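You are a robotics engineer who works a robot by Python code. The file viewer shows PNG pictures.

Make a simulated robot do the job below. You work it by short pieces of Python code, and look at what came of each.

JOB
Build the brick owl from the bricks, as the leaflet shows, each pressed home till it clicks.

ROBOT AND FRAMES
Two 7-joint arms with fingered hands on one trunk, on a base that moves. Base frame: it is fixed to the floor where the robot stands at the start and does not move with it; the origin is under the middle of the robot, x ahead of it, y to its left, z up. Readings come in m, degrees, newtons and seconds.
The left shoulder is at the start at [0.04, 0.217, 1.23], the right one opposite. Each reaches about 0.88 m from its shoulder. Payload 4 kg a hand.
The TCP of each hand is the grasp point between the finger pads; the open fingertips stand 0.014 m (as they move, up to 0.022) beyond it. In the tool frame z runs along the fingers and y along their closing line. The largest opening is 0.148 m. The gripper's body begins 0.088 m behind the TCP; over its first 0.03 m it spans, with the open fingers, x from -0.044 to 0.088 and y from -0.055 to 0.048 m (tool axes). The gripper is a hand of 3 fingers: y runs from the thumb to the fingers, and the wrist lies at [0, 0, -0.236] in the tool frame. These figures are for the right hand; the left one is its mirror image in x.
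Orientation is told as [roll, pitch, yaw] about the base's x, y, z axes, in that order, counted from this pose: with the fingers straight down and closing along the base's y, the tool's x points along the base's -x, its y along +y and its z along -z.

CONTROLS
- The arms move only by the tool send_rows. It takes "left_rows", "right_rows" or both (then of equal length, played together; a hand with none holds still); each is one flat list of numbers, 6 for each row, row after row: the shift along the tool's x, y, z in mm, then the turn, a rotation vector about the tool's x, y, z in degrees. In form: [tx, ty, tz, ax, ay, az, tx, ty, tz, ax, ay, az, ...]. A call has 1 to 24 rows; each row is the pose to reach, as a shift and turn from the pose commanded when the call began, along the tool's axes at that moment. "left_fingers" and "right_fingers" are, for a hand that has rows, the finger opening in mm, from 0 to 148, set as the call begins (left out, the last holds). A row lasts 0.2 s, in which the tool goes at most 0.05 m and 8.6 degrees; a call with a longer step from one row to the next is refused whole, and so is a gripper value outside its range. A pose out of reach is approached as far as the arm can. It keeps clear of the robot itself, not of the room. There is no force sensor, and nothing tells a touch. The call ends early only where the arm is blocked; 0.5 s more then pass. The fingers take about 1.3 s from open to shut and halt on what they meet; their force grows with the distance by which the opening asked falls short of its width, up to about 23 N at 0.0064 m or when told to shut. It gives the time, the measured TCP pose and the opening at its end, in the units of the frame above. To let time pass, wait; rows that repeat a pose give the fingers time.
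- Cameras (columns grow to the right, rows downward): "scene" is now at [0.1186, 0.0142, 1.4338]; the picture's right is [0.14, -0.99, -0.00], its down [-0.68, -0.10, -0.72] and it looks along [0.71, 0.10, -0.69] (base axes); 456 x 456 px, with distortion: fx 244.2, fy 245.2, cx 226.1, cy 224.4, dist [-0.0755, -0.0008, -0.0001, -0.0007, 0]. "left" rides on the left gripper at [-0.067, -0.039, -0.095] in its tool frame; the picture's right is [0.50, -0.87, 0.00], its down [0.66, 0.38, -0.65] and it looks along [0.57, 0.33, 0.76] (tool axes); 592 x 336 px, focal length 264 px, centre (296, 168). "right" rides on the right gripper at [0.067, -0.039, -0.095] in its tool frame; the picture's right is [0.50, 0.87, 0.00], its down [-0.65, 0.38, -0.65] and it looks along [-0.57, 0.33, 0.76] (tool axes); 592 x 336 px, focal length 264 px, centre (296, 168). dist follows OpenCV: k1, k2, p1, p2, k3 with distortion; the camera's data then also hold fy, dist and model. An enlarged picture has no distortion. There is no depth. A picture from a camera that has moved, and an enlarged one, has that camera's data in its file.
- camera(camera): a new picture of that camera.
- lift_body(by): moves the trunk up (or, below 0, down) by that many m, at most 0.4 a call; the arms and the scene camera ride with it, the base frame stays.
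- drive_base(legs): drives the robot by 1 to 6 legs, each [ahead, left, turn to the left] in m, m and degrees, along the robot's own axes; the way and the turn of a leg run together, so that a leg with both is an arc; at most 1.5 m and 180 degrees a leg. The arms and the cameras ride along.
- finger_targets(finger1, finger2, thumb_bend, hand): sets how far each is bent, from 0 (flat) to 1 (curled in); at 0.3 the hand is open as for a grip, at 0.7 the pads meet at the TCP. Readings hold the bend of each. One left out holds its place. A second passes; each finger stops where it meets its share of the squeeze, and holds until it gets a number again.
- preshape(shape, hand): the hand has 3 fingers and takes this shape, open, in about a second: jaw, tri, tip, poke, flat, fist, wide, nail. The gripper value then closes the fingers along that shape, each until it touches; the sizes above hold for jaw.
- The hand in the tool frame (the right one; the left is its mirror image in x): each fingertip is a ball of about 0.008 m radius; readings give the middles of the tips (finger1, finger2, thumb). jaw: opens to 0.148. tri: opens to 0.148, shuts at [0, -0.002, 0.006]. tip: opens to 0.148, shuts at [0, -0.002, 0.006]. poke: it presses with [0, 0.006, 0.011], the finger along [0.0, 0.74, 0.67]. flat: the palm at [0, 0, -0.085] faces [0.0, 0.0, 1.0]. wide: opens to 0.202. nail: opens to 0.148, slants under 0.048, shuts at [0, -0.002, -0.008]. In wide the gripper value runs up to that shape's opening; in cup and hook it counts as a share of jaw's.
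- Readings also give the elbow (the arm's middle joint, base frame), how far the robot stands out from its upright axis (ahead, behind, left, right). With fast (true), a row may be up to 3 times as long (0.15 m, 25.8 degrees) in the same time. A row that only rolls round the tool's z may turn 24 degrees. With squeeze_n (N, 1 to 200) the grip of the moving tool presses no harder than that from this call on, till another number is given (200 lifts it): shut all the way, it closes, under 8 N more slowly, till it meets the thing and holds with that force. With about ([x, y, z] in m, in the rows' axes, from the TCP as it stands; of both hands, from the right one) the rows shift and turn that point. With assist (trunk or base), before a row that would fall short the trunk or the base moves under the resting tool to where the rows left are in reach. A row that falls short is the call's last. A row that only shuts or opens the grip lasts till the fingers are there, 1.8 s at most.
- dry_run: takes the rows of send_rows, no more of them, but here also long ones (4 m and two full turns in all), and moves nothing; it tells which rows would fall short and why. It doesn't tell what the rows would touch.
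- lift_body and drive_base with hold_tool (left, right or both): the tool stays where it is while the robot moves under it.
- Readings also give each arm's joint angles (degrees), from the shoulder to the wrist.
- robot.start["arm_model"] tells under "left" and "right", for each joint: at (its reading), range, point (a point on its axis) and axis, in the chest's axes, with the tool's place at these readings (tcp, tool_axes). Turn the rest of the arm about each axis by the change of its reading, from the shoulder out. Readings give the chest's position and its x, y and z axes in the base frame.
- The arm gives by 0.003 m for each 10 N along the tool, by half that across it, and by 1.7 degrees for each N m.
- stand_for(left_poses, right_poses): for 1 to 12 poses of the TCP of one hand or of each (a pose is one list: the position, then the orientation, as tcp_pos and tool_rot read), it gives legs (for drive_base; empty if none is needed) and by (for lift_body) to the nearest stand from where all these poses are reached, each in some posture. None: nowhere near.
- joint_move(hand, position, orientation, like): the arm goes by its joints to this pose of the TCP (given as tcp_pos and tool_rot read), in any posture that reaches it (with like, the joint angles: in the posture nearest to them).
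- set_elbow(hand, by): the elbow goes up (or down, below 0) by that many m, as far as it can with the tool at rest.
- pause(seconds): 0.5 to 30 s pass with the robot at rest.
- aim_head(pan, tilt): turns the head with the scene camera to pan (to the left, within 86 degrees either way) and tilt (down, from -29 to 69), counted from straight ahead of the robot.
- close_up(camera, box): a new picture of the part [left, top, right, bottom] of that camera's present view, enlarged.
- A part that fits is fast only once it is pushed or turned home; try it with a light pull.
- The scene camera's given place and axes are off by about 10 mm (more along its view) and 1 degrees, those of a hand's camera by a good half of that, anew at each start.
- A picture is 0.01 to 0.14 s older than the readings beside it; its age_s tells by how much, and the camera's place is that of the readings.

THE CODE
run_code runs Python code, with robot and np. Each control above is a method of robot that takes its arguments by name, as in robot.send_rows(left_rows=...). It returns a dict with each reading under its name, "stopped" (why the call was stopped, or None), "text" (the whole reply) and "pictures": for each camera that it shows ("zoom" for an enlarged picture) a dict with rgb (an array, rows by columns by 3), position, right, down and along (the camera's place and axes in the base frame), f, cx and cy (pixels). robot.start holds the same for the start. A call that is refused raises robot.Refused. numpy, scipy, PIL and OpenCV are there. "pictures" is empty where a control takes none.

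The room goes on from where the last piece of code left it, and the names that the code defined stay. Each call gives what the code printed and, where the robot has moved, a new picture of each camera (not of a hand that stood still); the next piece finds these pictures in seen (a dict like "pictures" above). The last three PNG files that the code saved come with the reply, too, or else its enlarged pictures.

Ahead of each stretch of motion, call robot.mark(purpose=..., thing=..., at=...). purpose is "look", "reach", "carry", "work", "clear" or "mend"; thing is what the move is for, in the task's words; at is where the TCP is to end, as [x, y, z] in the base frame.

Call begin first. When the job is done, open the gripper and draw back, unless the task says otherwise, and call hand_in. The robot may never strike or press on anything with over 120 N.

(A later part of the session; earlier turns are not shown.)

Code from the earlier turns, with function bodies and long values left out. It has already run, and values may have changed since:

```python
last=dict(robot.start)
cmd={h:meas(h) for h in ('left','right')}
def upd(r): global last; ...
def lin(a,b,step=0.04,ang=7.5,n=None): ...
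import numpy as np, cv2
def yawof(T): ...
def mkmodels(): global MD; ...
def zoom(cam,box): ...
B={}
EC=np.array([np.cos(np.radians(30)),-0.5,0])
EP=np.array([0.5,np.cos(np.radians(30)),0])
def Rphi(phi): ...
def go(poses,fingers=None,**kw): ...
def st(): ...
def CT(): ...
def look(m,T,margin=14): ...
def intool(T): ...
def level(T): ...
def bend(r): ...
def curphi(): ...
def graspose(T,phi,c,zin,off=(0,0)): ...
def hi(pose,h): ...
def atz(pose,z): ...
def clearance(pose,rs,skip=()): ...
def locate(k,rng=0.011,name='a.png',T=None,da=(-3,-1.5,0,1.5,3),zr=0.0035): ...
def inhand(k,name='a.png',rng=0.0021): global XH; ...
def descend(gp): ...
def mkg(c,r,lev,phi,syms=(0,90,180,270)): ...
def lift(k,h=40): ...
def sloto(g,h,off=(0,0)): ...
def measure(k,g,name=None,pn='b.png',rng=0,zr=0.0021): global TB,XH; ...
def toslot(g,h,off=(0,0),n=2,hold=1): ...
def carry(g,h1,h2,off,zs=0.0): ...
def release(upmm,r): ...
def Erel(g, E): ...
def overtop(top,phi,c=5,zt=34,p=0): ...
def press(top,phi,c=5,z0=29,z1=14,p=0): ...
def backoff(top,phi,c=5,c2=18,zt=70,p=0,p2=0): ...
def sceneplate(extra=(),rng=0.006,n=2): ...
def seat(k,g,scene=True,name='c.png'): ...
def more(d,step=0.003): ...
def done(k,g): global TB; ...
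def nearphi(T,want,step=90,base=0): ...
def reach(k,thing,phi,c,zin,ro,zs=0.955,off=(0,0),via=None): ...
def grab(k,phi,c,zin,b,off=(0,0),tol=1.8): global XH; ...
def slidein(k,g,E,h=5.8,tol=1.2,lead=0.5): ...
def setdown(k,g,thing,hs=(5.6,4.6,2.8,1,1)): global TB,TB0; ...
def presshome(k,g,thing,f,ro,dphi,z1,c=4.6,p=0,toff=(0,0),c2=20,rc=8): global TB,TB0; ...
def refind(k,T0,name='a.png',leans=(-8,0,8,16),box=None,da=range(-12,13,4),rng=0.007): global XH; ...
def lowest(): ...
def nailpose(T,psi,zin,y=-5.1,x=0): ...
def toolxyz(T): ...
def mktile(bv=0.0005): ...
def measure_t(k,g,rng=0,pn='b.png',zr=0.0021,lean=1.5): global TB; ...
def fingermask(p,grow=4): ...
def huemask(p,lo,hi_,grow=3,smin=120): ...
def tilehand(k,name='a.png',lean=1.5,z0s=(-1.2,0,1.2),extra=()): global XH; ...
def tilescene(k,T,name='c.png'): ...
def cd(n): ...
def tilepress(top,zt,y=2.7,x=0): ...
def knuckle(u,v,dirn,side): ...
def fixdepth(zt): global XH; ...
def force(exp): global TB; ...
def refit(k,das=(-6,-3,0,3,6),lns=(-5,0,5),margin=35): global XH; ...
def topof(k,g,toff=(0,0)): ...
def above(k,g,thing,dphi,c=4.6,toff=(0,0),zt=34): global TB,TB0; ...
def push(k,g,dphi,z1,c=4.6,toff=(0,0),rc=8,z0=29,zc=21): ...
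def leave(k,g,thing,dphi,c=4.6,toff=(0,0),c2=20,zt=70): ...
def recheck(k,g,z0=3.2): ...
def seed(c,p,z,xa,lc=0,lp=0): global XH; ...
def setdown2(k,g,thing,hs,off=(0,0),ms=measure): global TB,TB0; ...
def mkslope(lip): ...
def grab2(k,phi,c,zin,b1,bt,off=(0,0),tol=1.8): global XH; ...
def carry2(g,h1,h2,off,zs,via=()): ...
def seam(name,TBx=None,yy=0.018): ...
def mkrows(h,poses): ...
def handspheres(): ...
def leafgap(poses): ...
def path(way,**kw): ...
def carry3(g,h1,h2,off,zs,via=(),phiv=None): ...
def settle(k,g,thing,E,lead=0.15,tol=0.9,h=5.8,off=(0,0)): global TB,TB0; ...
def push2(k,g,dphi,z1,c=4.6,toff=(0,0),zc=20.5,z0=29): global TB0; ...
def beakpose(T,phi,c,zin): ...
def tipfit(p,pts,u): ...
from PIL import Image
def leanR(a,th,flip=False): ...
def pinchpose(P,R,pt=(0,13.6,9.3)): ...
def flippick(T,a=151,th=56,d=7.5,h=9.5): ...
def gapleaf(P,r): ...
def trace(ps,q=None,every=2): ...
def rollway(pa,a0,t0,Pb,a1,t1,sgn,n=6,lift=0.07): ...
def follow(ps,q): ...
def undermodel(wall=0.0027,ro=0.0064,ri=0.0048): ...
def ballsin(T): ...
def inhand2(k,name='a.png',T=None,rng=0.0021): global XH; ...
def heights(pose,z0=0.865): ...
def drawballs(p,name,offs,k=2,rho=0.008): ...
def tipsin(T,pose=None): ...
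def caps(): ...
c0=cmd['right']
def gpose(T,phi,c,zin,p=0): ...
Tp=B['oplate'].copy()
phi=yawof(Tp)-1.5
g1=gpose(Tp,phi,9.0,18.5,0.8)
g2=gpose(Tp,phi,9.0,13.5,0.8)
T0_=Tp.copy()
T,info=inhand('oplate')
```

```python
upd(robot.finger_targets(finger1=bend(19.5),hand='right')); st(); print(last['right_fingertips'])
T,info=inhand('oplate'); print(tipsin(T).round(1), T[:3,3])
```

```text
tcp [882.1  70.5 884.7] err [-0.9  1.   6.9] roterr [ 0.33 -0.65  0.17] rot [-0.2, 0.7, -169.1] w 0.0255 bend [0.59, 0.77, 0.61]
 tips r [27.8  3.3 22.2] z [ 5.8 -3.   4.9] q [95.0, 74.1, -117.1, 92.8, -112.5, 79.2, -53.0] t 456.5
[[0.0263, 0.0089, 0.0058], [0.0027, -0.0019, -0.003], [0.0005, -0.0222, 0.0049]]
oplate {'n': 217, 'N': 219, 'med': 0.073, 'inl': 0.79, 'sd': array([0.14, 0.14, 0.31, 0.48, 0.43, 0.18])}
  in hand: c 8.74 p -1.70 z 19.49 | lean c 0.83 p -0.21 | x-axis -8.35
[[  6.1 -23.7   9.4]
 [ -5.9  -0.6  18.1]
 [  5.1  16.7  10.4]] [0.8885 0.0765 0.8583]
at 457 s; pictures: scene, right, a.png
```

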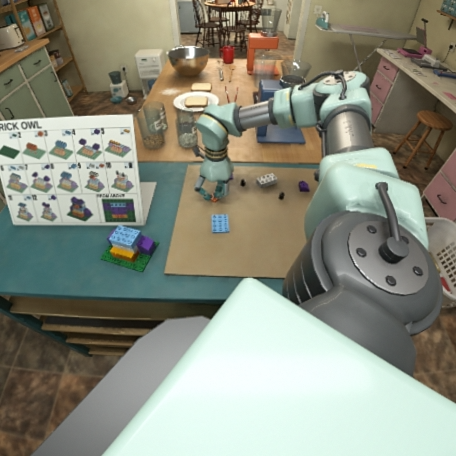

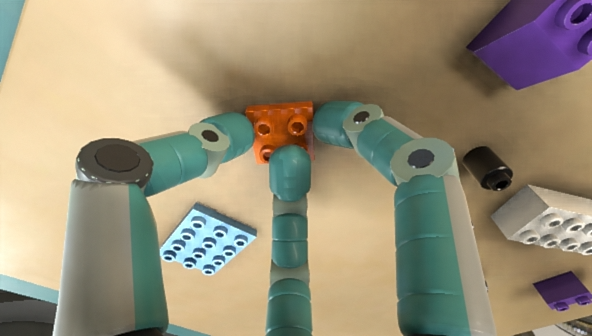

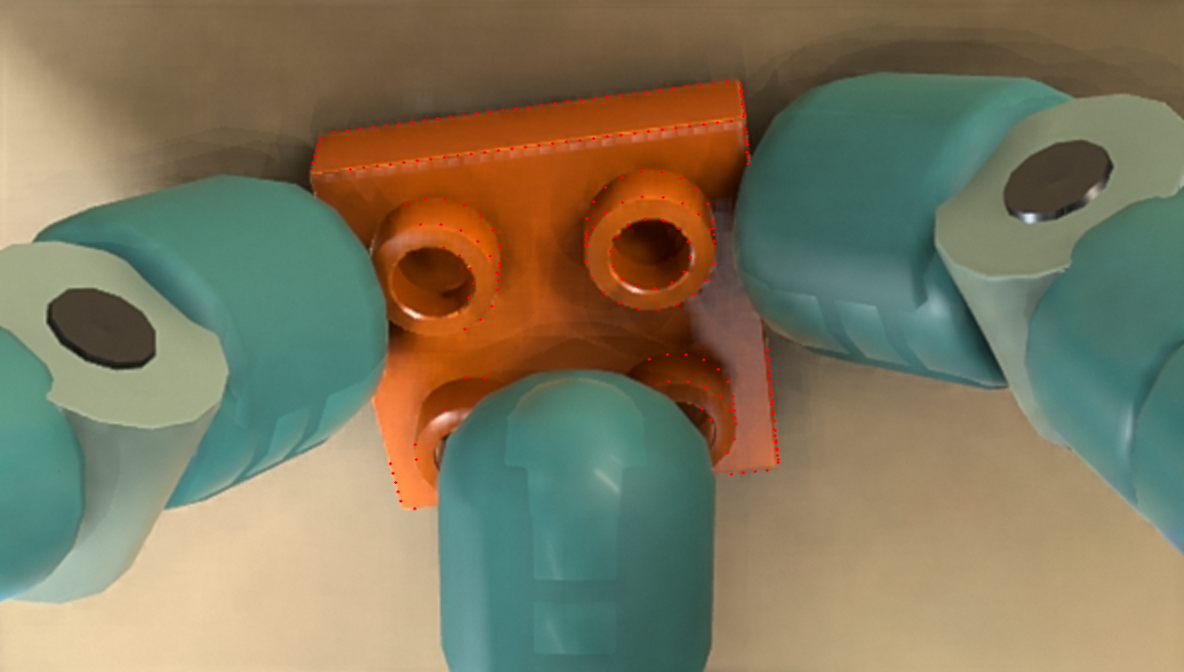

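```python
upd(robot.pause(seconds=0.5)); st(); print(last['right_fingertips'])
T,info=inhand('oplate'); print(tipsin(T).round(1), T[:3,3])
p=look(MD['p22'],T,30); drawballs(p,'b.png',[((0,0,4.3),(255,255,0))],k=2)
p=zoom('scene',[197,172,237,212]); Image.fromarray(p['rgb']).resize((900,900),Image.LANCZOS).save('c.png')
```

```text
tcp [883.8  70.4 884.9] err [0.8 0.9 7.1] roterr [ 0.11 -1.1   0.07] rot [0.1, 1.1, -169.2] w 0.0282 bend [0.61, 0.77, 0.59]
 tips r [25.9  3.3 28.2] z [ 7.5 -3.   6.1] q [95.2, 74.1, -117.2, 92.9, -113.2, 79.3, -52.7] t 457.2
[[0.0247, 0.0078, 0.0075], [0.0027, -0.0019, -0.003], [0.0, -0.0282, 0.0061]]
oplate {'n': 225, 'N': 226, 'med': 0.069, 'inl': 0.8, 'sd': array([0.16, 0.13, 0.3 , 0.5 , 0.41, 0.19])}
  in hand: c 8.01 p -2.73 z 19.60 | lean c 0.80 p 0.19 | x-axis -5.92
[[  7.1 -22.7   8. ]
 [ -5.2  -1.9  18.2]
 [  8.2  21.    9.2]] [0.8873 0.0768 0.8582]
at 457 s; pictures: scene, a.png, b.png, c.png
```

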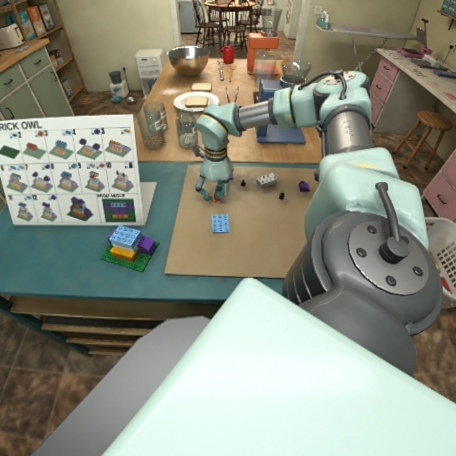

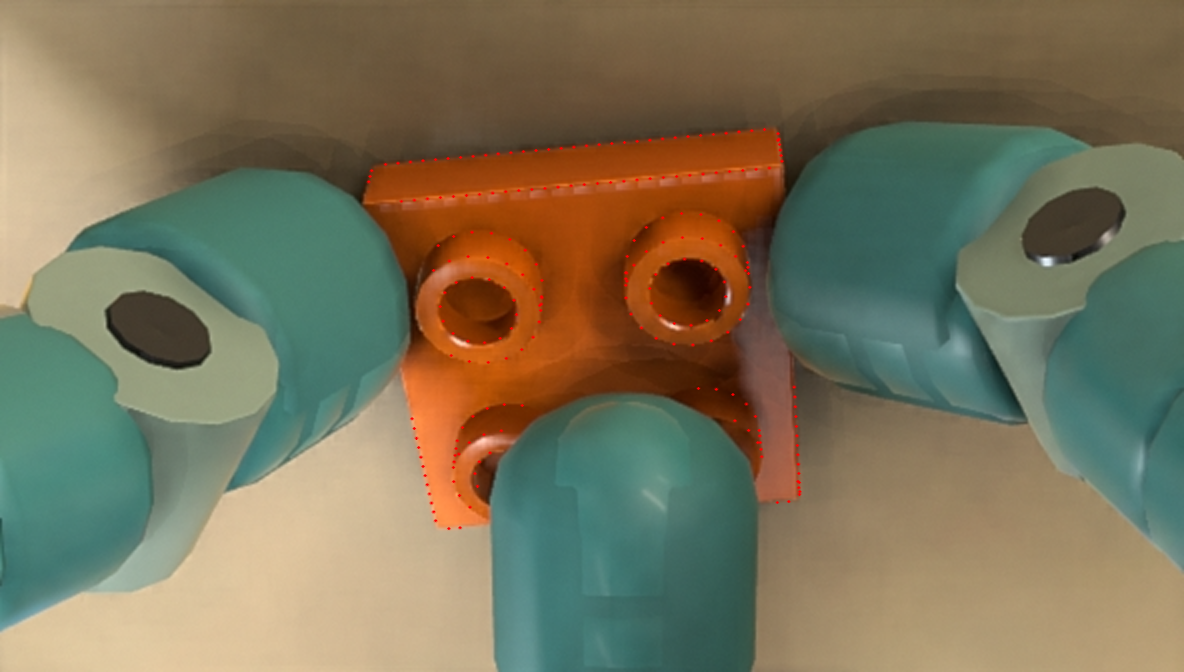

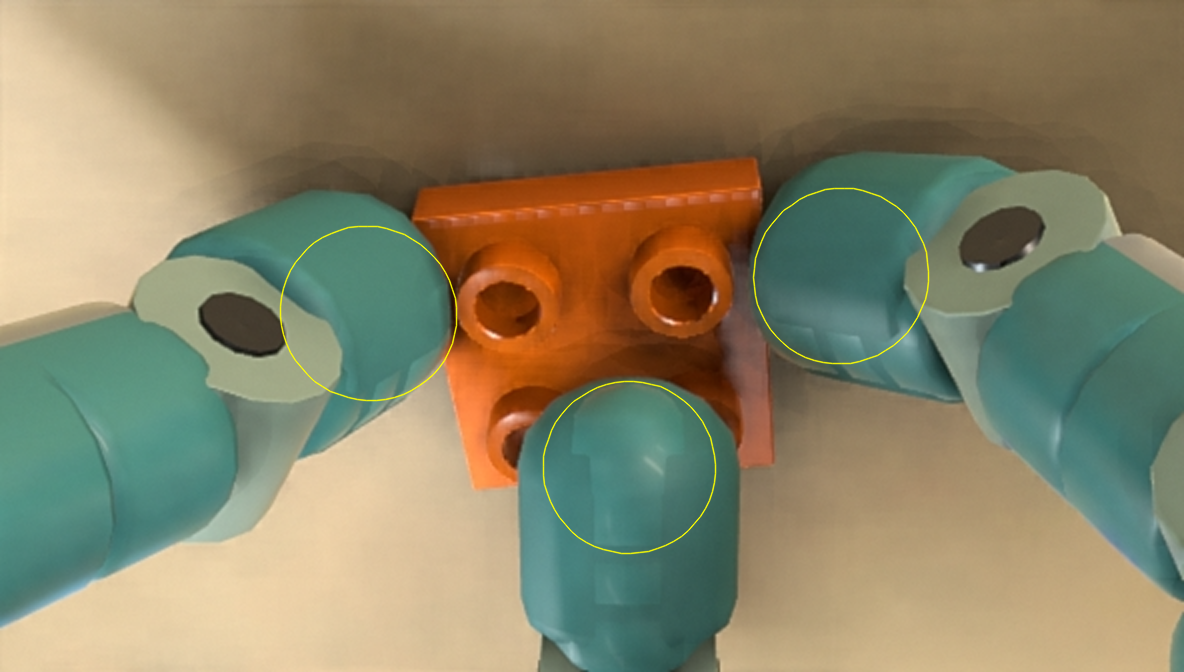

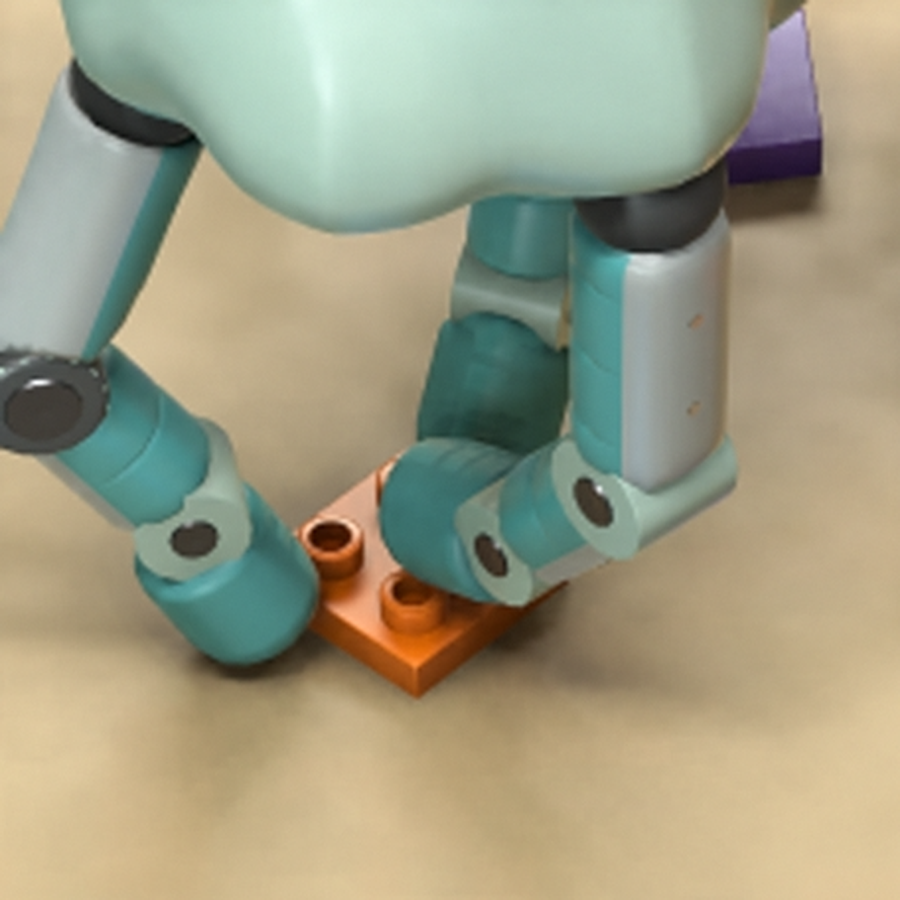

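```python
c0=cmd['right']
go([hi(c0,z) for z in (3,6,9,11.5,11.5)]); st(); print(last['right_fingertips'])
T,info=inhand('oplate',name=None); print(tipsin(T).round(1), T[:3,3])
upd(robot.pause(seconds=1.0)); st(); print(last['right_fingertips'])
T,info=inhand('oplate'); print(tipsin(T).round(1), T[:3,3])
```

```text
tcp [881.8  69.3 892. ] err [-1.2 -0.2  2.7] roterr [ 0.02 -0.1   0.27] rot [0.0, 0.1, -169.0] w 0.0212 bend [0.63, 0.77, 0.6]
 tips r [20.4  3.3 27.8] z [ 7.8 -3.   6. ] q [96.1, 74.5, -117.0, 93.3, -112.8, 81.2, -53.9] t 458.7
[[0.0202, 0.0025, 0.0078], [0.0027, -0.0019, -0.003], [-0.0005, -0.0278, 0.006]]
oplate {'n': 208, 'N': 210, 'med': 0.06, 'inl': 0.79, 'sd': array([0.2 , 0.14, 0.34, 0.59, 0.48, 0.29])}
  in hand: c 9.15 p -6.68 z 25.48 | lean c -0.21 p 0.37 | x-axis -2.17
[[  6.4 -19.1  13.5]
 [ -6.   -6.   24.2]
 [  5.   17.6  15. ]] [0.8856 0.0805 0.8638]
tcp [881.9  69.3 892.1] err [-1.1 -0.2  2.8] roterr [ 0.12 -0.08  0.27] rot [-0.1, 0.1, -169.0] w 0.02 bend [0.63, 0.77, 0.59]
 tips r [20.4  3.3 25.3] z [ 7.8 -3.   5.2] q [96.1, 74.5, -117.0, 93.3, -112.8, 81.1, -53.9] t 459.7
[[0.0202, 0.0025, 0.0078], [0.0027, -0.0019, -0.003], [0.0003, -0.0253, 0.0052]]
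oplate {'n': 189, 'N': 193, 'med': 0.087, 'inl': 0.76, 'sd': array([0.19, 0.14, 0.35, 0.65, 0.53, 0.32])}
  in hand: c 9.25 p -6.87 z 25.13 | lean c 0.53 p -0.63 | x-axis -2.82
[[  5.9 -19.6  12.9]
 [ -6.5  -6.5  23.7]
 [  4.2  14.5  15.8]] [0.8855 0.0807 0.8642]
at 460 s; pictures: scene, right, a.png
```

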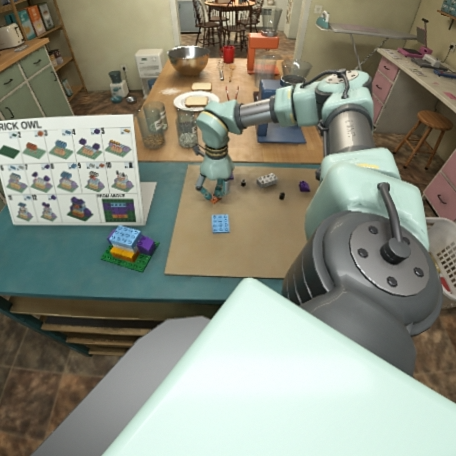

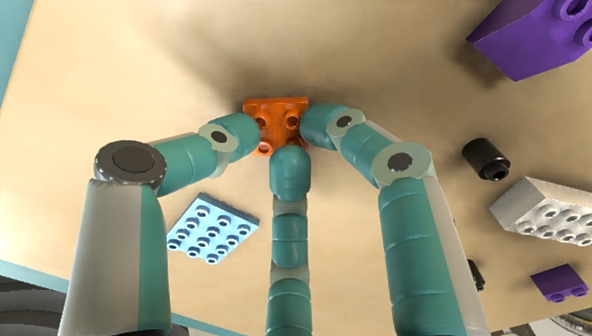

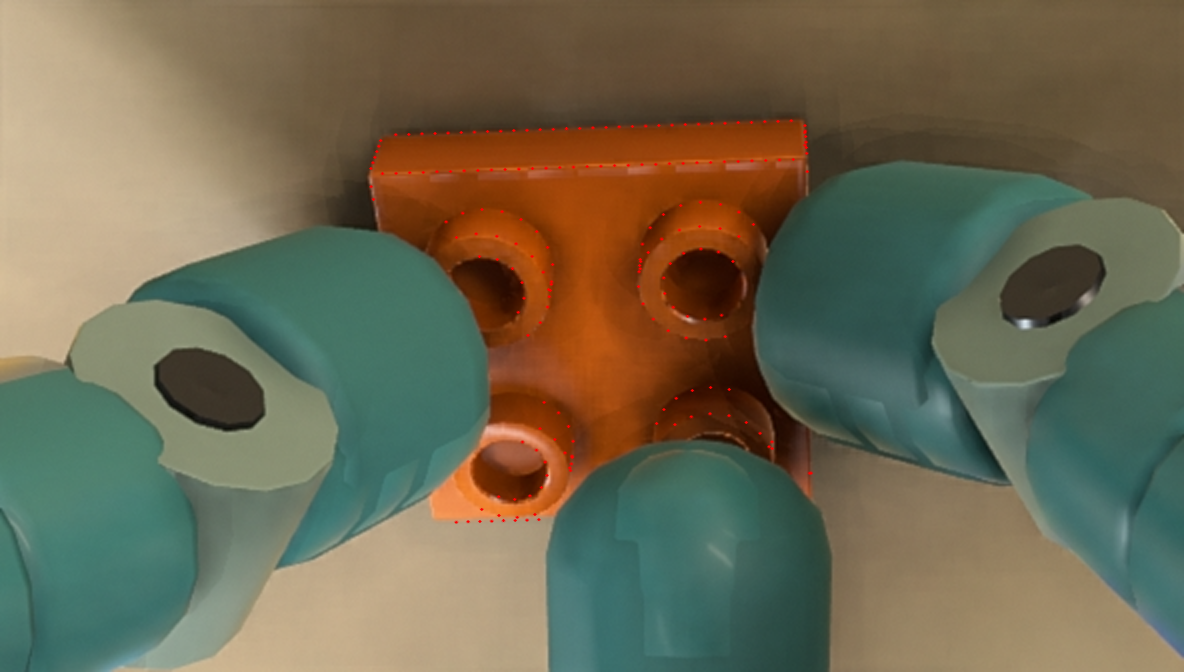

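```python
for n in ['nailpose','tilehand','fingermask','toolxyz','measure_t','measure','seeplate','relerr','above','push2','leave','recheck','topof','done','seat','force']:
    print('=====',n); 
    try: cd(n)
    except Exception as e: print(e)
```

```text
swap ->z; ->y; ->x; call2 4 call2 call1 call1 ; jump_backward end_for ; jump_backward end_for ; robustfit + NULL assembly + NULL call0 TB, ps occ 0.0021 zr, labels ('rng', 'zr', 'labels') call_kw unpack_sequence ->T; ->info; verbose to_bool pop_jump_if_false show + NULL T 'plate' call2 ; print + NULL '  ' info call2 ; name to_bool pop_jump_if_false np .vstack assembly + NULL call0 get_iter m To swap list0 swap get_iter for_iter unpack_sequence ->('m', 'To'); corners + NULL m T To @ call2 list_append jump_backward end_for ; swap ->To; ->m; occ get_iter o swap list0 swap get_iter for_iter ->o; corners + NULL o call_function_ex list_append jump_backward end_for ; swap ->o; + call1 ->W; hz + NULL zbox + NULL W 4 call2 call1 ->pw; overlay + NULL pw assembly + NULL call0 get_iter m To swap list0 swap get_iter for_iter unpack_sequence ->('m', 'To'); m T To @ tuple2 list_append jump_backward end_for ; swap ->To; ->m; occ + name 2.4 (255, 0, 0) list1 len + NULL assembly + NULL call0 call1 * (0, 0, 255) list1 + ('k', 'cols') call_kw ; T return_value swap ; swap ->To; ->m; reraise swap ; swap ->z; ->y; ->x; reraise swap ; swap ->To; ->m; reraise swap ; swap ->o; reraise swap ; swap ->To; ->m; reraise 

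===== relerr
relerr (T, goal) : np .linalg .inv goal call1 T @ ->E; print + NULL '  brick vs slot: mm' E None 3 slice2 3 tuple2 [] 1000 * .round 2 call1 'deg' Rot .from_matrix E None 3 slice2 None 3 slice2 tuple2 [] call1 .as_rotvec True ('degrees',) call_kw .round 2 call1 call4 ; E return_value 

===== above
above (k, g, thing, dphi, c=4.6, toff=(0, 0), zt=34) : level + NULL TB call1 ->TB; robot .mark 'work' thing presspose + NULL topof + NULL k, g toff call3 yawof + NULL TB call1 dphi + c 21 call4 0 [] get_iter v swap list0 swap get_iter for_iter ->v; float + NULL v call1 list_append jump_backward end_for ; swap ->v; ('purpose', 'thing', 'at') call_kw ; overtop + NULL topof + NULL k, g toff call3 yawof + NULL TB call1 dphi + c, zt ('c', 'zt') call_kw ; check + NULL k, g Txy + NULL 0 0 0.0033 0 call4 0.006 'a.png' ('rng', 'name') call_kw ->E; level + NULL TB call1 ->TB; TB .copy call0 ->TB0; E return_value swap ; swap ->v; reraise 

===== push2
push2 (k, g, dphi, z1, c=4.6, toff=(0, 0), zc=20.5, z0=29) : fing + NULL 8 call1 ; np .hypot last 'right_fingertips' [] 0 [] None 2 binary_slice call_function_ex 1000.0 * ->r1; topof + NULL k, g toff call3 ->top; yawof + NULL TB call1 dphi + ->phi; presspose + NULL top, phi c, z0 call4 ->a; presspose + NULL top, phi c, z1 call4 ->b; go + NULL lin + NULL cmd 'right' [] a 0.012 r1 12 bool(<) pop_jump_if_false 1 jump_forward 3 ('step', 'n') call_kw lin + NULL a, b 0.004 ('step',) call_kw + b, b list2 + call1 ; st + NULL call0 ; zc, z1 - ->exp; up + NULL TB0 exp unary_negative call2 ->('Tg', 'Tg'); None 2 slice2 3 tuple2 copy copy [] np .array last 'right_tcp_pos' [] call1 cmd 'right' [] 0 [] - list0 (-0.001, -0.001, 0) list_extend - None 2 binary_slice unary_negative 0.7 * += swap swap ->None; seeplate + NULL Tg MD kinds k [] [] Tg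 np .linalg .inv TB call1 @ slot + NULL g call_function_ex @ tuple2 None 0.0042 0.004 (-1, 0, 1) ('name', 'zr', 'rng', 'da') call_kw ->TBp; TB0 (2, 3) [] TBp (2, 3) [] - 0.0003 / ->f; intool + NULL TBp np .linalg .inv TB call1 @ slot + NULL g call_function_ex @ call1 ; print + NULL 'force' round + NULL f 1 call2 call2 ; f return_value 

===== leave
leave (k, g, thing, dphi, c=4.6, toff=(0, 0), c2=20, zt=70) : topof + NULL k, g toff call3 ->top; yawof + NULL TB call1 dphi + ->phi; robot .mark 'clear' thing presspose + NULL top, phi c2, zt call4 0 [] get_iter v swap list0 swap get_iter for_iter ->v; float + NULL v call1 list_append jump_backward end_for ; swap ->v; ('purpose', 'thing', 'at') call_kw ; backoff + NULL top, phi c, c2 zt ('c', 'c2', 'zt') call_kw ; check + NULL k, g np .eye 4 call1 0.007 ('rng',) call_kw ; seat + NULL k, g call2 return_value swap ; swap ->v; reraise 

===== recheck
recheck (k, g, z0=3.2) : MD kinds k [] [] ->m; up + NULL slot + NULL g call_function_ex z0 call2 ->T; assembly + NULL call0 1 None binary_slice get_iter mm To swap list0 swap get_iter for_iter unpack_sequence ->('mm', 'To'); mm TB To @ tuple2 list_append jump_backward end_for ; ->occ; ->mm; ->To; look + NULL m, T 14 call3 ->p; fit + NULL m, T p list1 kinds k [] 'round' bool(==) pop_jump_if_false range + NULL 5 call1 jump_forward range + NULL 6 call1 occ (0.8, 0.6, 0.5, 0.4) (2, 2, 2, 3, 3, 3) ('free', 'occ', 'rgs', 'prior') call_kw unpack_sequence ->('T', 'info'); print + NULL info call1 ; relerr + NULL T slot + NULL g call_function_ex call2 return_value swap ; swap ->To; ->mm; reraise 

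===== topof
topof (k, g, toff=(0, 0)) : app + NULL slot + NULL list0 g None 3 binary_slice list_extend 0 list_append call_intrinsic_1 call_function_ex toff 0 [] 0.001 * toff 1 [] 0.001 * MD kinds k [] [] .h list3 call2 return_value 

===== done
done (k, g) : PLACED .append k np .linalg .inv TB call1 slot + NULL g call_function_ex @ tuple2 call1 ; level + NULL TB call1 ->TB; max + NULL ZTOP 0 [] HBASE g 2 [] HB * + MD kinds k [] [] .h + call2 ZTOP 0 ->None; return_const 

===== seat
seat (k, g, scene=True, name='c.png') : MD kinds k [] [] ->m; np .linalg .inv TB call1 slot + NULL g call_function_ex @ ->L_; assembly + NULL call0 1 None binary_slice get_iter mm To swap list0 swap get_iter for_iter unpack_sequence ->('mm', 'To'); mm TB To @ tuple2 list_append jump_backward end_for ; ->occ; ->mm; ->To; 'hand' look + NULL m slot + NULL g call_function_ex 10 call3 list1 tuple2 list1 ->views; scene to_bool pop_jump_if_false sceneplate + NULL m, L_ tuple2 list1 call1 unpack_sequence ->('Ts_', 'ps'); ->info; print + NULL 'scene plate' info 'med' [] info 'inl' [] SCOFF 0 [] call4 ; name to_bool pop_jump_if_false overlay + NULL ps 0 [] assembly + NULL call0 m, L_ tuple2 list1 + get_iter mm To swap list0 swap get_iter for_iter unpack_sequence ->('mm', 'To'); mm, Ts_ To @ tuple2 list_append jump_backward end_for ; swap ->To; ->mm; name 2.6 (255, 0, 0) list1 len + NULL assembly + NULL call0 call1 * (0, 0, 255) list1 + ('k', 'cols') call_kw ; TB np .linalg .inv Ts_ call1 @ ->('D', 'ps'); get_iter p swap list0 swap get_iter for_iter ->p; withcam + NULL p, D camT + NULL p call1 @ call2 list_append jump_backward end_for ; ->q; ->p; q get_iter for_iter ->p; caps + NULL call0 p 'caps' ->None; jump_backward end_for ; views 'scene' q tuple2 'both' views 0 [] 1 [] q + tuple2 list2 += ->views; views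 get_iter extended_arg for_iter unpack_sequence ->n; ->ps; None ->best; (0, 1.2, 2.5) get_iter for_iter ->z0; fit + NULL m up + NULL slot + NULL g call_function_ex z0 call2 ps (2, 3, 4) occ (1, 0.8, 0.6, 0.5) (1, 1, 5, 5, 5, 1) ('free', 'occ', 'rgs', 'prior') call_kw unpack_sequence ->T; ->info; score + NULL m np .eye 4 call1 tuple2 list1 T ps, occ call4 0 [] ->s; best pop_jump_if_none s best 0 [] bool(>) pop_jump_if_true jump_backward s T info tuple3 ->best; jump_backward end_for ; np .linalg .inv slot + NULL g call_function_ex call1 best 1 [] @ ->E; app + NULL E (-1, 1) get_iter x y swap list0 swap get_iter for_iter ->x; (-1, 1) get_iter get_iter for_iter ->y; x m .a * y m .b * 0 tuple3 list_append jump_backward end_for ; jump_backward end_for ; swap ->y; ->x; call2 None None slice2 2 tuple2 [] 1000 * ->cz; print + NULL '  seat' n 'z %.2f' E (2, 3) [] 1000 * % 'corners' cz .round 2 call1 'n' best 2 [] 'n' [] 'med' best 2 [] .get 'med' call1 call9 ; extended_arg jump_backward end_for ; E (2, 3) [] 1000 * cz tuple2 return_value swap ; swap ->To; ->mm; reraise swap ; swap ->To; ->mm; reraise swap ; swap ->p; reraise swap ; swap ->y; ->x; reraise 

===== force
force (exp) : seeplate + NULL up + NULL TB0 exp unary_negative call2 MD kinds k [] [] up + NULL slot + NULL g call_function_ex exp unary_negative call2 tuple2 None 0.0035 ('name', 'zr') call_kw ->TBp; TB0 (2, 3) [] TBp (2, 3) [] - 0.0003 / ->f; TB ->('TBs', 'TBp'); ->TB; intool + NULL slot + NULL g call_function_ex call1 ; TBs ->TB; print + NULL 'force' round + NULL f 1 call2 call2 ; f return_value
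at 460 s; pictures: none, as the robot has not moved
```

```python
for n in ['tilehand','fingermask','toolxyz','measure_t','measure','visible']:
    print('=====',n); 
    try: cd(n)
    except Exception as e: print(e)
print(last.get('right_shape'))
```

```text
===== tilehand
tilehand (k, name='a.png', lean=1.5, z0s=(-1.2, 0, 1.2), extra=()) : MD kinds k [] [] ->m; CT + NULL call0 XH @ ->T; list0 ->ps; (0, 0.3) get_iter for_iter ->d; zbox + NULL corners + NULL m, T call2 10 call2 ->b; hz + NULL b 0 [] d + b 1 [] d + b 2 [] d + b 3 [] d + list4 call1 ->('p', 'p'); 'caps' [] None None 3 slice3 [] get_iter a b_ r swap list0 swap get_iter for_iter unpack_sequence ->('a', 'b_'); ->('r', 'a'); b_ 0.0092 tuple3 list_append jump_backward end_for ; swap ->r; ->b_; ->a; p 'caps' ->None; ps .append p call1 ; jump_backward end_for ; ps 0 [] 'position' [] ->('C', 'T'); None 3 slice2 3 tuple2 [] C - np .linalg .norm T None 3 slice2 3 tuple2 [] C - call1 / ->d; None ->best; coarse + NULL m np .eye 4 call1 tuple2 list1 T, ps 0 [] 0.0012 (-2, -1, 0, 1, 2) 0.0003 ('rng', 'da', 'step') call_kw ->T; z0s get_iter for_iter ->z0; T .copy call0 ->T1; T1 None 3 slice2 3 tuple2 copy copy [] d z0 * 0.001 * += swap swap ->None; fit + NULL m T1 ps list + NULL extra call1 + range + NULL 6 call1 (0.6, 0.45, 0.35, 0.3, 0.3) 3 3 3 lean, lean 5 tuple6 ('free', 'rgs', 'prior') call_kw unpack_sequence ->T1; ->info; score + NULL m np .eye 4 call1 tuple2 list1 T1 ps 0.12 ('sgmm',) call_kw 0 [] ->s; best pop_jump_if_none s best 0 [] bool(>) pop_jump_if_true jump_backward s T1 info tuple3 ->best; jump_backward end_for ; print + NULL k round + NULL best 0 [] 3 call2 best 2 [] call3 ; intool + NULL best 1 [] call1 ->XH; toolxyz + NULL best 1 [] call1 ; name to_bool pop_jump_if_false overlay + NULL ps 0 [] m, best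 1 [] tuple2 list1 name 2 ('k',) call_kw ; best 1 [] best 2 [] tuple2 return_value swap ; swap ->r; ->b_; ->a; reraise 

===== fingermask
fingermask (p, grow=4) : cv2 .GaussianBlur np .asarray p 'rgb' [] call1 (0, 0) 1.0 call3 ->I; cv2 .cvtColor I cv2 .COLOR_RGB2HSV call2 ->H; H (Ellipsis, 0) [] 76 > H (Ellipsis, 0) [] 98 < & H (Ellipsis, 1) [] 50 > & .astype np .uint8 call1 ->m; cv2 .morphologyEx m cv2 .MORPH_OPEN np .ones (3, 3) np .uint8 call2 call3 ->m; cv2 .dilate m np .ones 2 grow * 1 + 2 grow * 1 + tuple2 np .uint8 call2 call2 0 == return_value 

===== toolxyz
toolxyz (T) : np .linalg .inv CT + NULL call0 call1 T @ ->X; print + NULL '  tool xyz' X None 3 slice2 3 tuple2 [] 1000 * .round 2 call1 call2 ; X return_value 

===== measure_t
measure_t (k, g, rng=0, pn='b.png', zr=0.0021, lean=1.5) : tilehand + NULL k, lean ('lean',) call_kw unpack_sequence ->('T', 'info'); seeplate + NULL TB MD kinds k [] [] T tuple2 rng, pn zr ('rng', 'name', 'zr') call_kw ->TB; np .linalg .inv slot + NULL list0 g None 3 binary_slice list_extend 0 list_append call_intrinsic_1 call_function_ex call1 T @ Txy + NULL 0 0 0 g 3 [] unary_negative call4 @ ->E; print + NULL '  brick vs slot (plate axes): mm' E None 3 slice2 3 tuple2 [] 1000 * .round 2 call1 'deg' Rot .from_matrix E None 3 slice2 None 3 slice2 tuple2 [] call1 .as_rotvec True ('degrees',) call_kw .round 2 call1 call4 ; T, E tuple2 return_value 

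===== measure
measure (k, g, name=None, pn='b.png', rng=0, zr=0.0021) : inhand + NULL k, name 0.0014 ('name', 'rng') call_kw unpack_sequence ->('T', 'info'); seeplate + NULL TB MD kinds k [] [] T tuple2 rng, pn zr ('rng', 'name', 'zr') call_kw ->TB; np .linalg .inv slot + NULL list0 g None 3 binary_slice list_extend 0 list_append call_intrinsic_1 call_function_ex call1 T @ Txy + NULL 0 0 0 g 3 [] unary_negative call4 @ ->E; print + NULL '  brick vs slot (plate axes): mm' E None 3 slice2 3 tuple2 [] 1000 * .round 2 call1 'deg' Rot .from_matrix E None 3 slice2 None 3 slice2 tuple2 [] call1 .as_rotvec True ('degrees',) call_kw .round 2 call1 call4 ; T, E tuple2 return_value 

===== visible
visible (m, T, p, occ=(), labels=None) : np .array p 'position' [] call1 ->Cw; app + NULL np .linalg .inv T call1 Cw call2 ->('C', 'm'); .curves C call1 unpack_sequence ->('P', 'Tn'); ->L; app + NULL T, P call2 ->('W', 'W'); Cw - np .array p 'along' [] call1 @ 0.02 > ->v; occ get_iter for_iter unpack_sequence ->('mo', 'To'); mo, m is_op pop_jump_if_false To, T is_op pop_jump_if_false jump_backward np .linalg .inv To call1 ->('Ti', 'v'); mo .hides app + NULL Ti, Cw call2 app + NULL Ti, W call2 5e-05 ('e',) call_kw unary_invert &= ->v; jump_backward end_for ; p .get 'caps' () call2 get_iter for_iter unpack_sequence ->a; ->b; ->r; np .linspace 0 1 9 call3 get_iter for_iter ->t; a b a - t * + ->c; W, Cw - ->D; np .clip c Cw - D .T @ D D * .sum 1 call1 / 0 1 call3 ->s; v np .linalg .norm Cw D s None None slice2 None tuple2 [] * + c - 1 ('axis',) call_kw r > &= ->v; jump_backward end_for ; jump_backward end_for ; proj + NULL p, W call2 ->uv; p 'rgb' [] .shape None 2 binary_slice unpack_sequence ->H; ->Wd; v uv None None slice2 0 tuple2 [] 4 > uv None None slice2 0 tuple2 [] Wd 4 - < & uv None None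 slice2 1 tuple2 [] 4 > & uv None None slice2 1 tuple2 [] H 4 - < & &= ->v; 'mask' p contains_op pop_jump_if_false v, p 'mask' [] np .clip uv None None slice2 1 tuple2 [] .astype int call1 0 H 1 - call3 np .clip uv None None slice2 0 tuple2 [] .astype int call1 0 Wd 1 - call3 tuple2 [] &= ->v; labels pop_jump_if_none v np .isin L, labels call2 &= ->v; P, v [] Tn, v [] L, v [] tuple3 return_value 

fingers
at 460 s; pictures: none, as the robot has not moved
```

```python
Tp=level(T); Tp[2,3]=0.8643; B['oplate']=Tp; yw=yawof(Tp); print(yw)
psi=yw+30+150
gp=nailpose(Tp,psi,10.9,y=-1.9)
robot.mark(purpose='mend',thing='orange 2x2 plate (grip by its studs with the nails)',at=[float(v) for v in gp[0]])
c0=cmd['right']
ps,ok=path([hi(c0,14),hi(gp,42)]); assert ok
go(ps)
upd(robot.preshape(shape='nail',hand='right')); st()
ps=lin(cmd['right'],hi(gp,14),n=8)
go(ps+[ps[-1]],fingers=38,squeeze_n=200); st(); print(last['right_fingertips'])
T,info=locate('oplate',rng=0.004,zr=0.0021); XH=toolxyz(T); print(tipsin(T).round(1))
```

```text
43.55150980397784
rows 6 leaflet gap 83
tcp [886.6  78.8 918.2] err [-0.2 -0.6  1. ] roterr [-0.07 -0.07 -0.15] rot [0.1, 0.0, -136.6] w 0.1407 bend [0.31, 0.31, 0.32]
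 tips r [80.6 79.6 80.9] z [6.5 7.7 7.6] q [102.9, 73.4, -120.6, 92.9, -111.7, 84.8, -88.0] t 462.5
tcp [884.4  78.9 891.1] err [-2.4 -0.5  1.9] roterr [-0.14  0.   -0.15] rot [0.1, -0.1, -136.6] w 0.0391 bend [0.64, 0.64, 0.52]
 tips r [26.6 27.7 28.8] z [-7.7 -8.3 -8.2] q [98.4, 72.4, -120.3, 91.5, -110.6, 79.8, -86.2] t 465.1
[[0.0228, 0.0137, -0.0077], [-0.0243, 0.0133, -0.0083], [0.0001, -0.0288, -0.0082]]
oplate [885.56  80.57 863.35] [ 0.    0.   43.84]
   {'n': 368, 'N': 376, 'med': 0.083, 'inl': 0.76, 'sd': array([0.05, 0.14, 0.22, 0.15]), 'score': 0.256}
  tool xyz [-0.08 -1.76 25.85]
[[ 22.8 -15.6  29.2]
 [-24.3 -14.9  29.8]
 [  0.3  27.   29.7]]
at 465 s; pictures: scene, right, a.png
```

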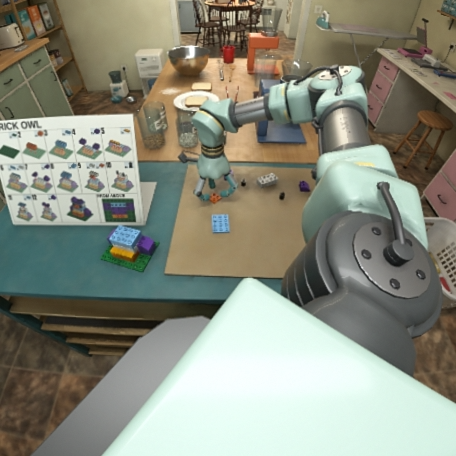

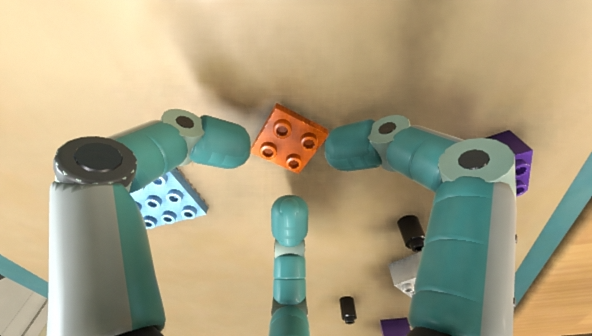

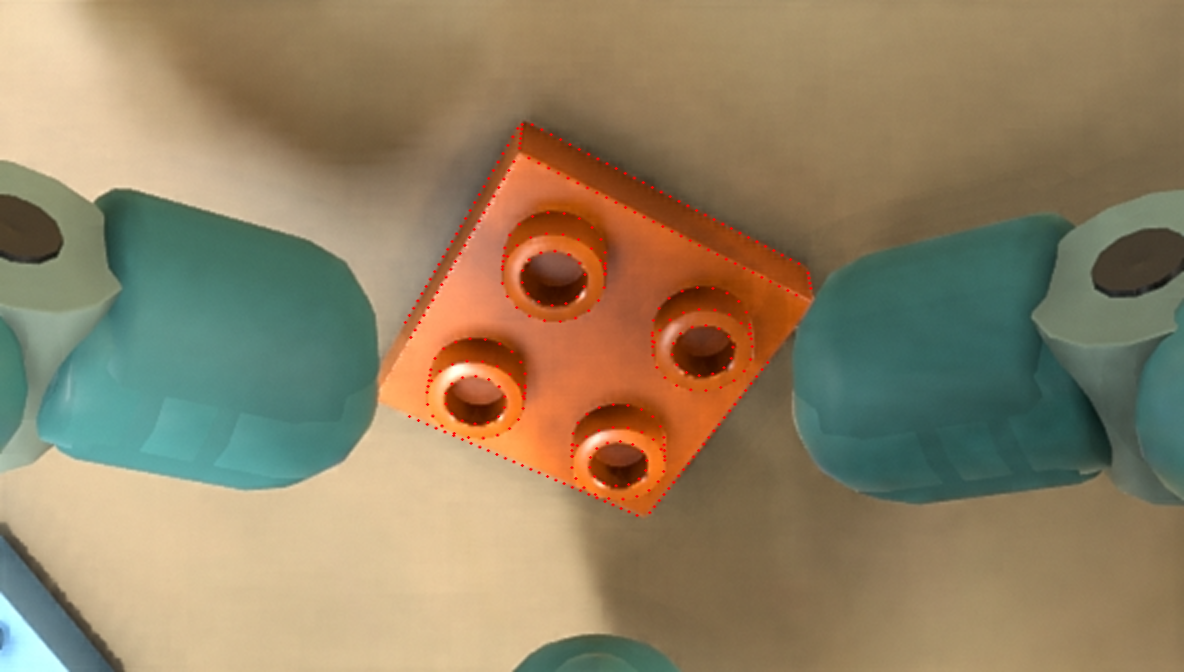

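```python
Tp=B['oplate'].copy(); Tp[2,3]=0.864; psi=yawof(Tp)+180
gp=nailpose(Tp,psi,13.0,y=-2.5)
ps=lin(cmd['right'],gp,n=4)
go(ps+[ps[-1]]*2,fingers=33.5); st(); print(last['right_fingertips'])
T,info=locate('oplate',rng=0,zr=0.0021); XH=toolxyz(T); print(tipsin(T).round(1))
```

```text
tcp [885.5  78.3 878.5] err [-1.8 -0.5  1.5] roterr [-0.07 -0.07  0.16] rot [0.1, 0.0, -136.0] w 0.0327 bend [0.66, 0.66, 0.54]
 tips r [24.5 23.9 25.6] z [-7.3 -8.2 -8.2] q [96.3, 71.8, -120.2, 90.4, -109.9, 77.6, -86.3] t 466.6
[[0.0214, 0.0119, -0.0073], [-0.0204, 0.0124, -0.0082], [0.0002, -0.0256, -0.0082]]
oplate [884.76  80.42 864.13] [ 0.    0.   43.63]
   {'n': 301, 'N': 308, 'med': 0.079, 'inl': 0.76, 'sd': array([0.06, 0.16, 0.23, 0.17]), 'score': 0.23}
  tool xyz [-0.68 -2.95 12.87]
[[ 22.1 -14.8  15.9]
 [-19.7 -15.4  16.8]
 [  0.8  22.7  16.8]]
at 467 s; pictures: scene, right, a.png
```

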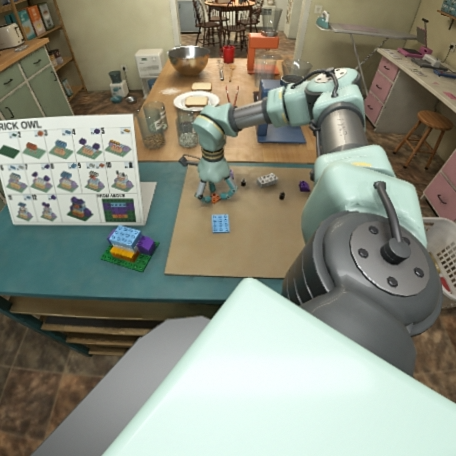

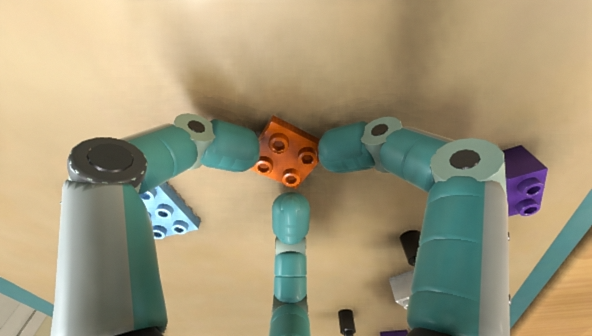

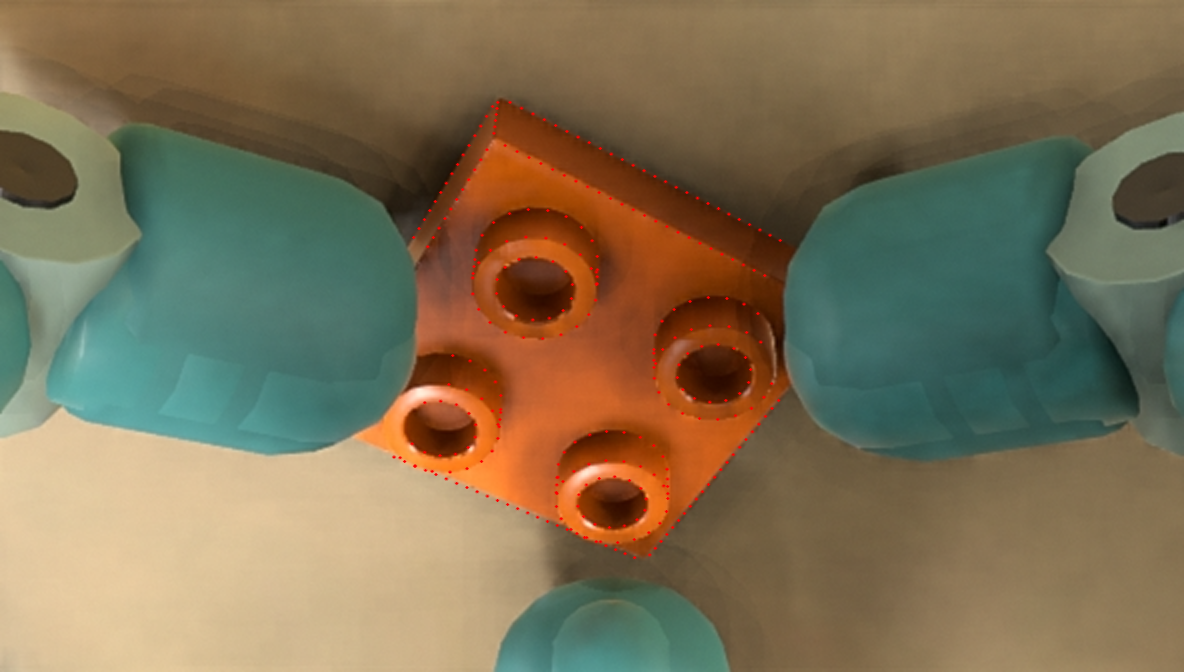

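```python
Tp=B['oplate'].copy(); psi=yawof(Tp)+180
gp=nailpose(Tp,psi,9.3,y=-2.8)
go(lin(cmd['right'],gp,n=2)+[gp]*2); st(); print(last['right_fingertips'])
T,info=locate('oplate',rng=0,zr=0.0021); XH=toolxyz(T); print(tipsin(T).round(1))
p=zoom('scene',[197,175,237,215]); Image.fromarray(p['rgb']).resize((900,900),Image.LANCZOS).save('c.png')
```

```text
tcp [887.2  78.3 874.5] err [ 0.5 -0.1  1.1] roterr [-0.07 -0.07  0.37] rot [0.1, 0.0, -136.0] w 0.0328 bend [0.66, 0.66, 0.54]
 tips r [24.5 23.9 25.6] z [-7.3 -8.2 -8.2] q [95.8, 71.7, -120.1, 90.3, -109.9, 77.0, -86.0] t 467.5
[[0.0214, 0.0119, -0.0073], [-0.0204, 0.0124, -0.0082], [0.0002, -0.0256, -0.0082]]
oplate [884.68  80.56 864.31] [ 0.   0.  43.6]
   {'n': 294, 'N': 302, 'med': 0.089, 'inl': 0.69, 'sd': array([0.07, 0.17, 0.24, 0.18]), 'score': 0.227}
  tool xyz [ 0.03 -2.96  9.12]
[[ 21.4 -14.8  12.1]
 [-20.4 -15.4  13. ]
 [  0.2  22.6  13. ]]
at 468 s; pictures: scene, right, a.png, c.png
```

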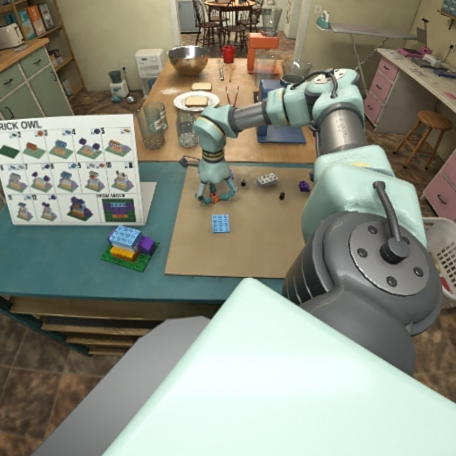

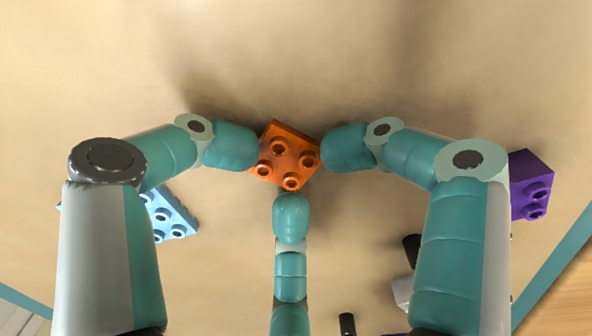

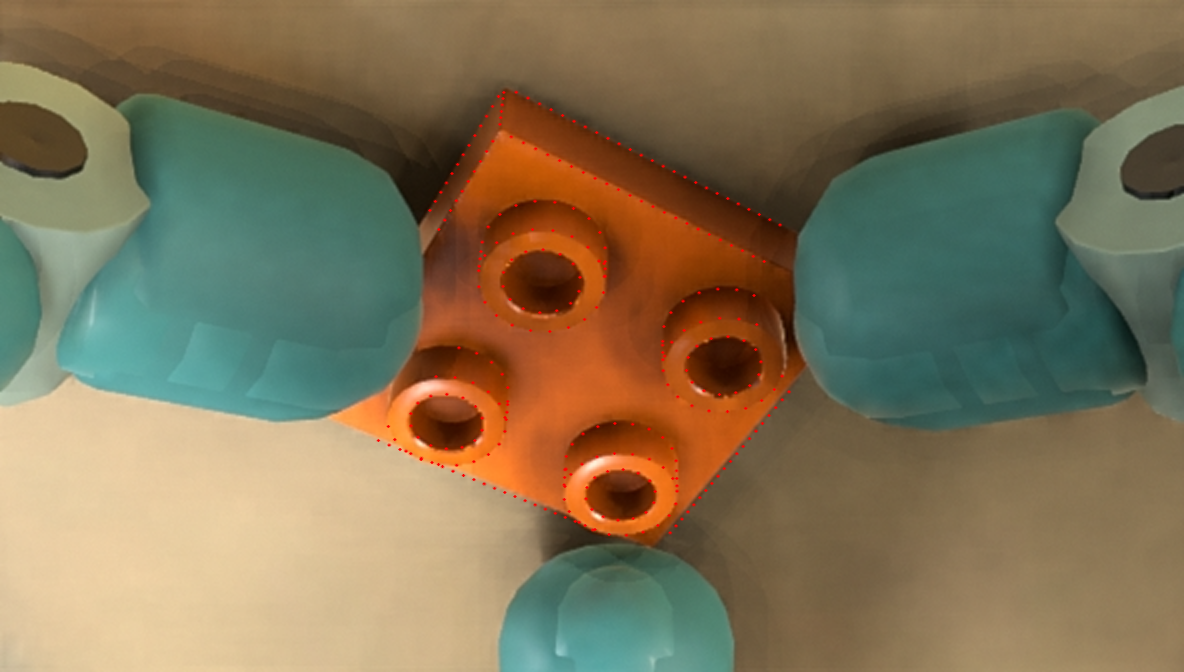

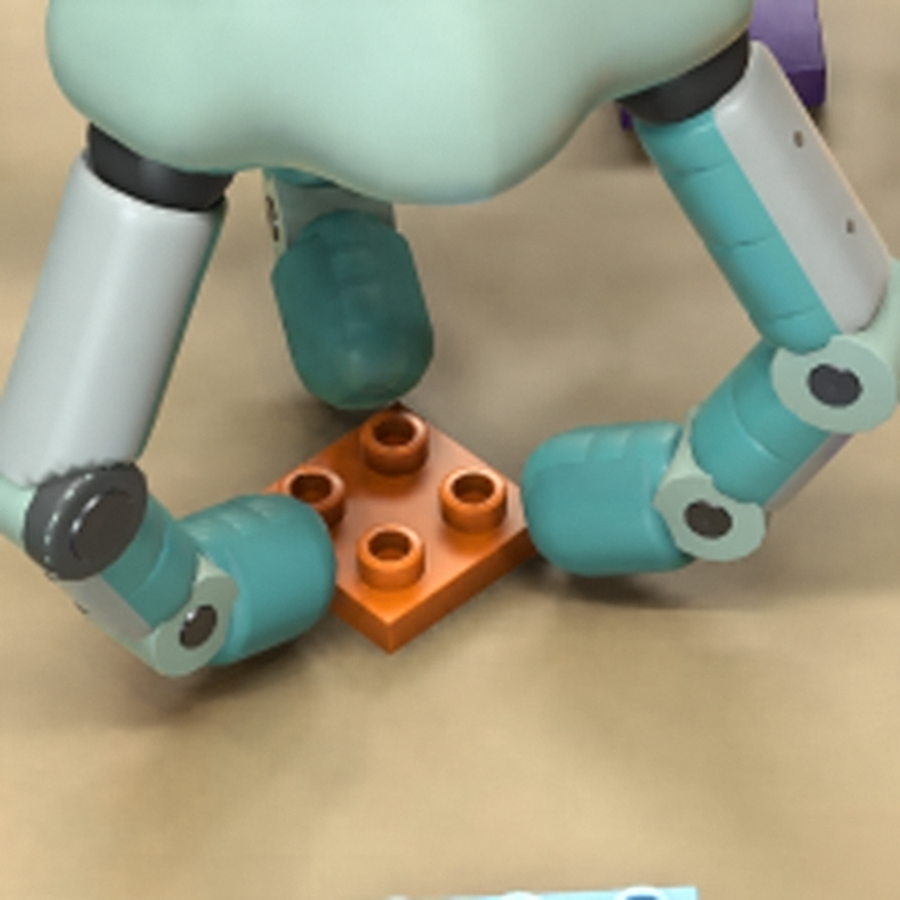

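```python
Tp=B['oplate'].copy(); phi=yawof(Tp)
g0=hi(cmd['right'],5); g1=gpose(Tp,phi,13.8,17,-0.6); g2=gpose(Tp,phi,13.8,12,-0.6)
robot.mark(purpose='reach',thing='orange 2x2 plate (beak)',at=[float(v) for v in gpose(Tp,phi,13.8,4.5,-0.6)[0]])
ps=[g0]+lin(g0,g1,n=5)+[g2,g2]
go(ps,fingers=43); st(); print(last['right_fingertips'])
T,info=locate('oplate',rng=0,zr=0.0021); XH=intool(T); print(tipsin(T).round(1))
```

```text
tcp [874.9  69.1 878.4] err [-0.2 -1.5  2.1] roterr [0.1  0.02 0.2 ] rot [-0.1, 0.0, -166.2] w 0.042 bend [0.62, 0.62, 0.51]
 tips r [29.1 29.6 30.2] z [-7.9 -7.3 -8. ] q [94.2, 74.4, -117.0, 94.4, -113.0, 78.9, -54.4] t 469.6
[[0.0247, 0.0154, -0.0079], [-0.0254, 0.0152, -0.0073], [-0.0001, -0.0302, -0.008]]
oplate [885.03  80.82 863.68] [ 0.    0.   43.46]
   {'n': 371, 'N': 371, 'med': 0.072, 'inl': 0.82, 'sd': array([0.08, 0.08, 0.18, 0.14]), 'score': 0.212}
  in hand: c 14.24 p -0.55 z 12.63 | lean c 0.00 p 0.00 | x-axis 0.14
[[ -0.5 -26.2  16.2]
 [-43.8  -1.1  15.6]
 [  0.7  25.7  16.3]]
at 470 s; pictures: scene, right, a.png
```

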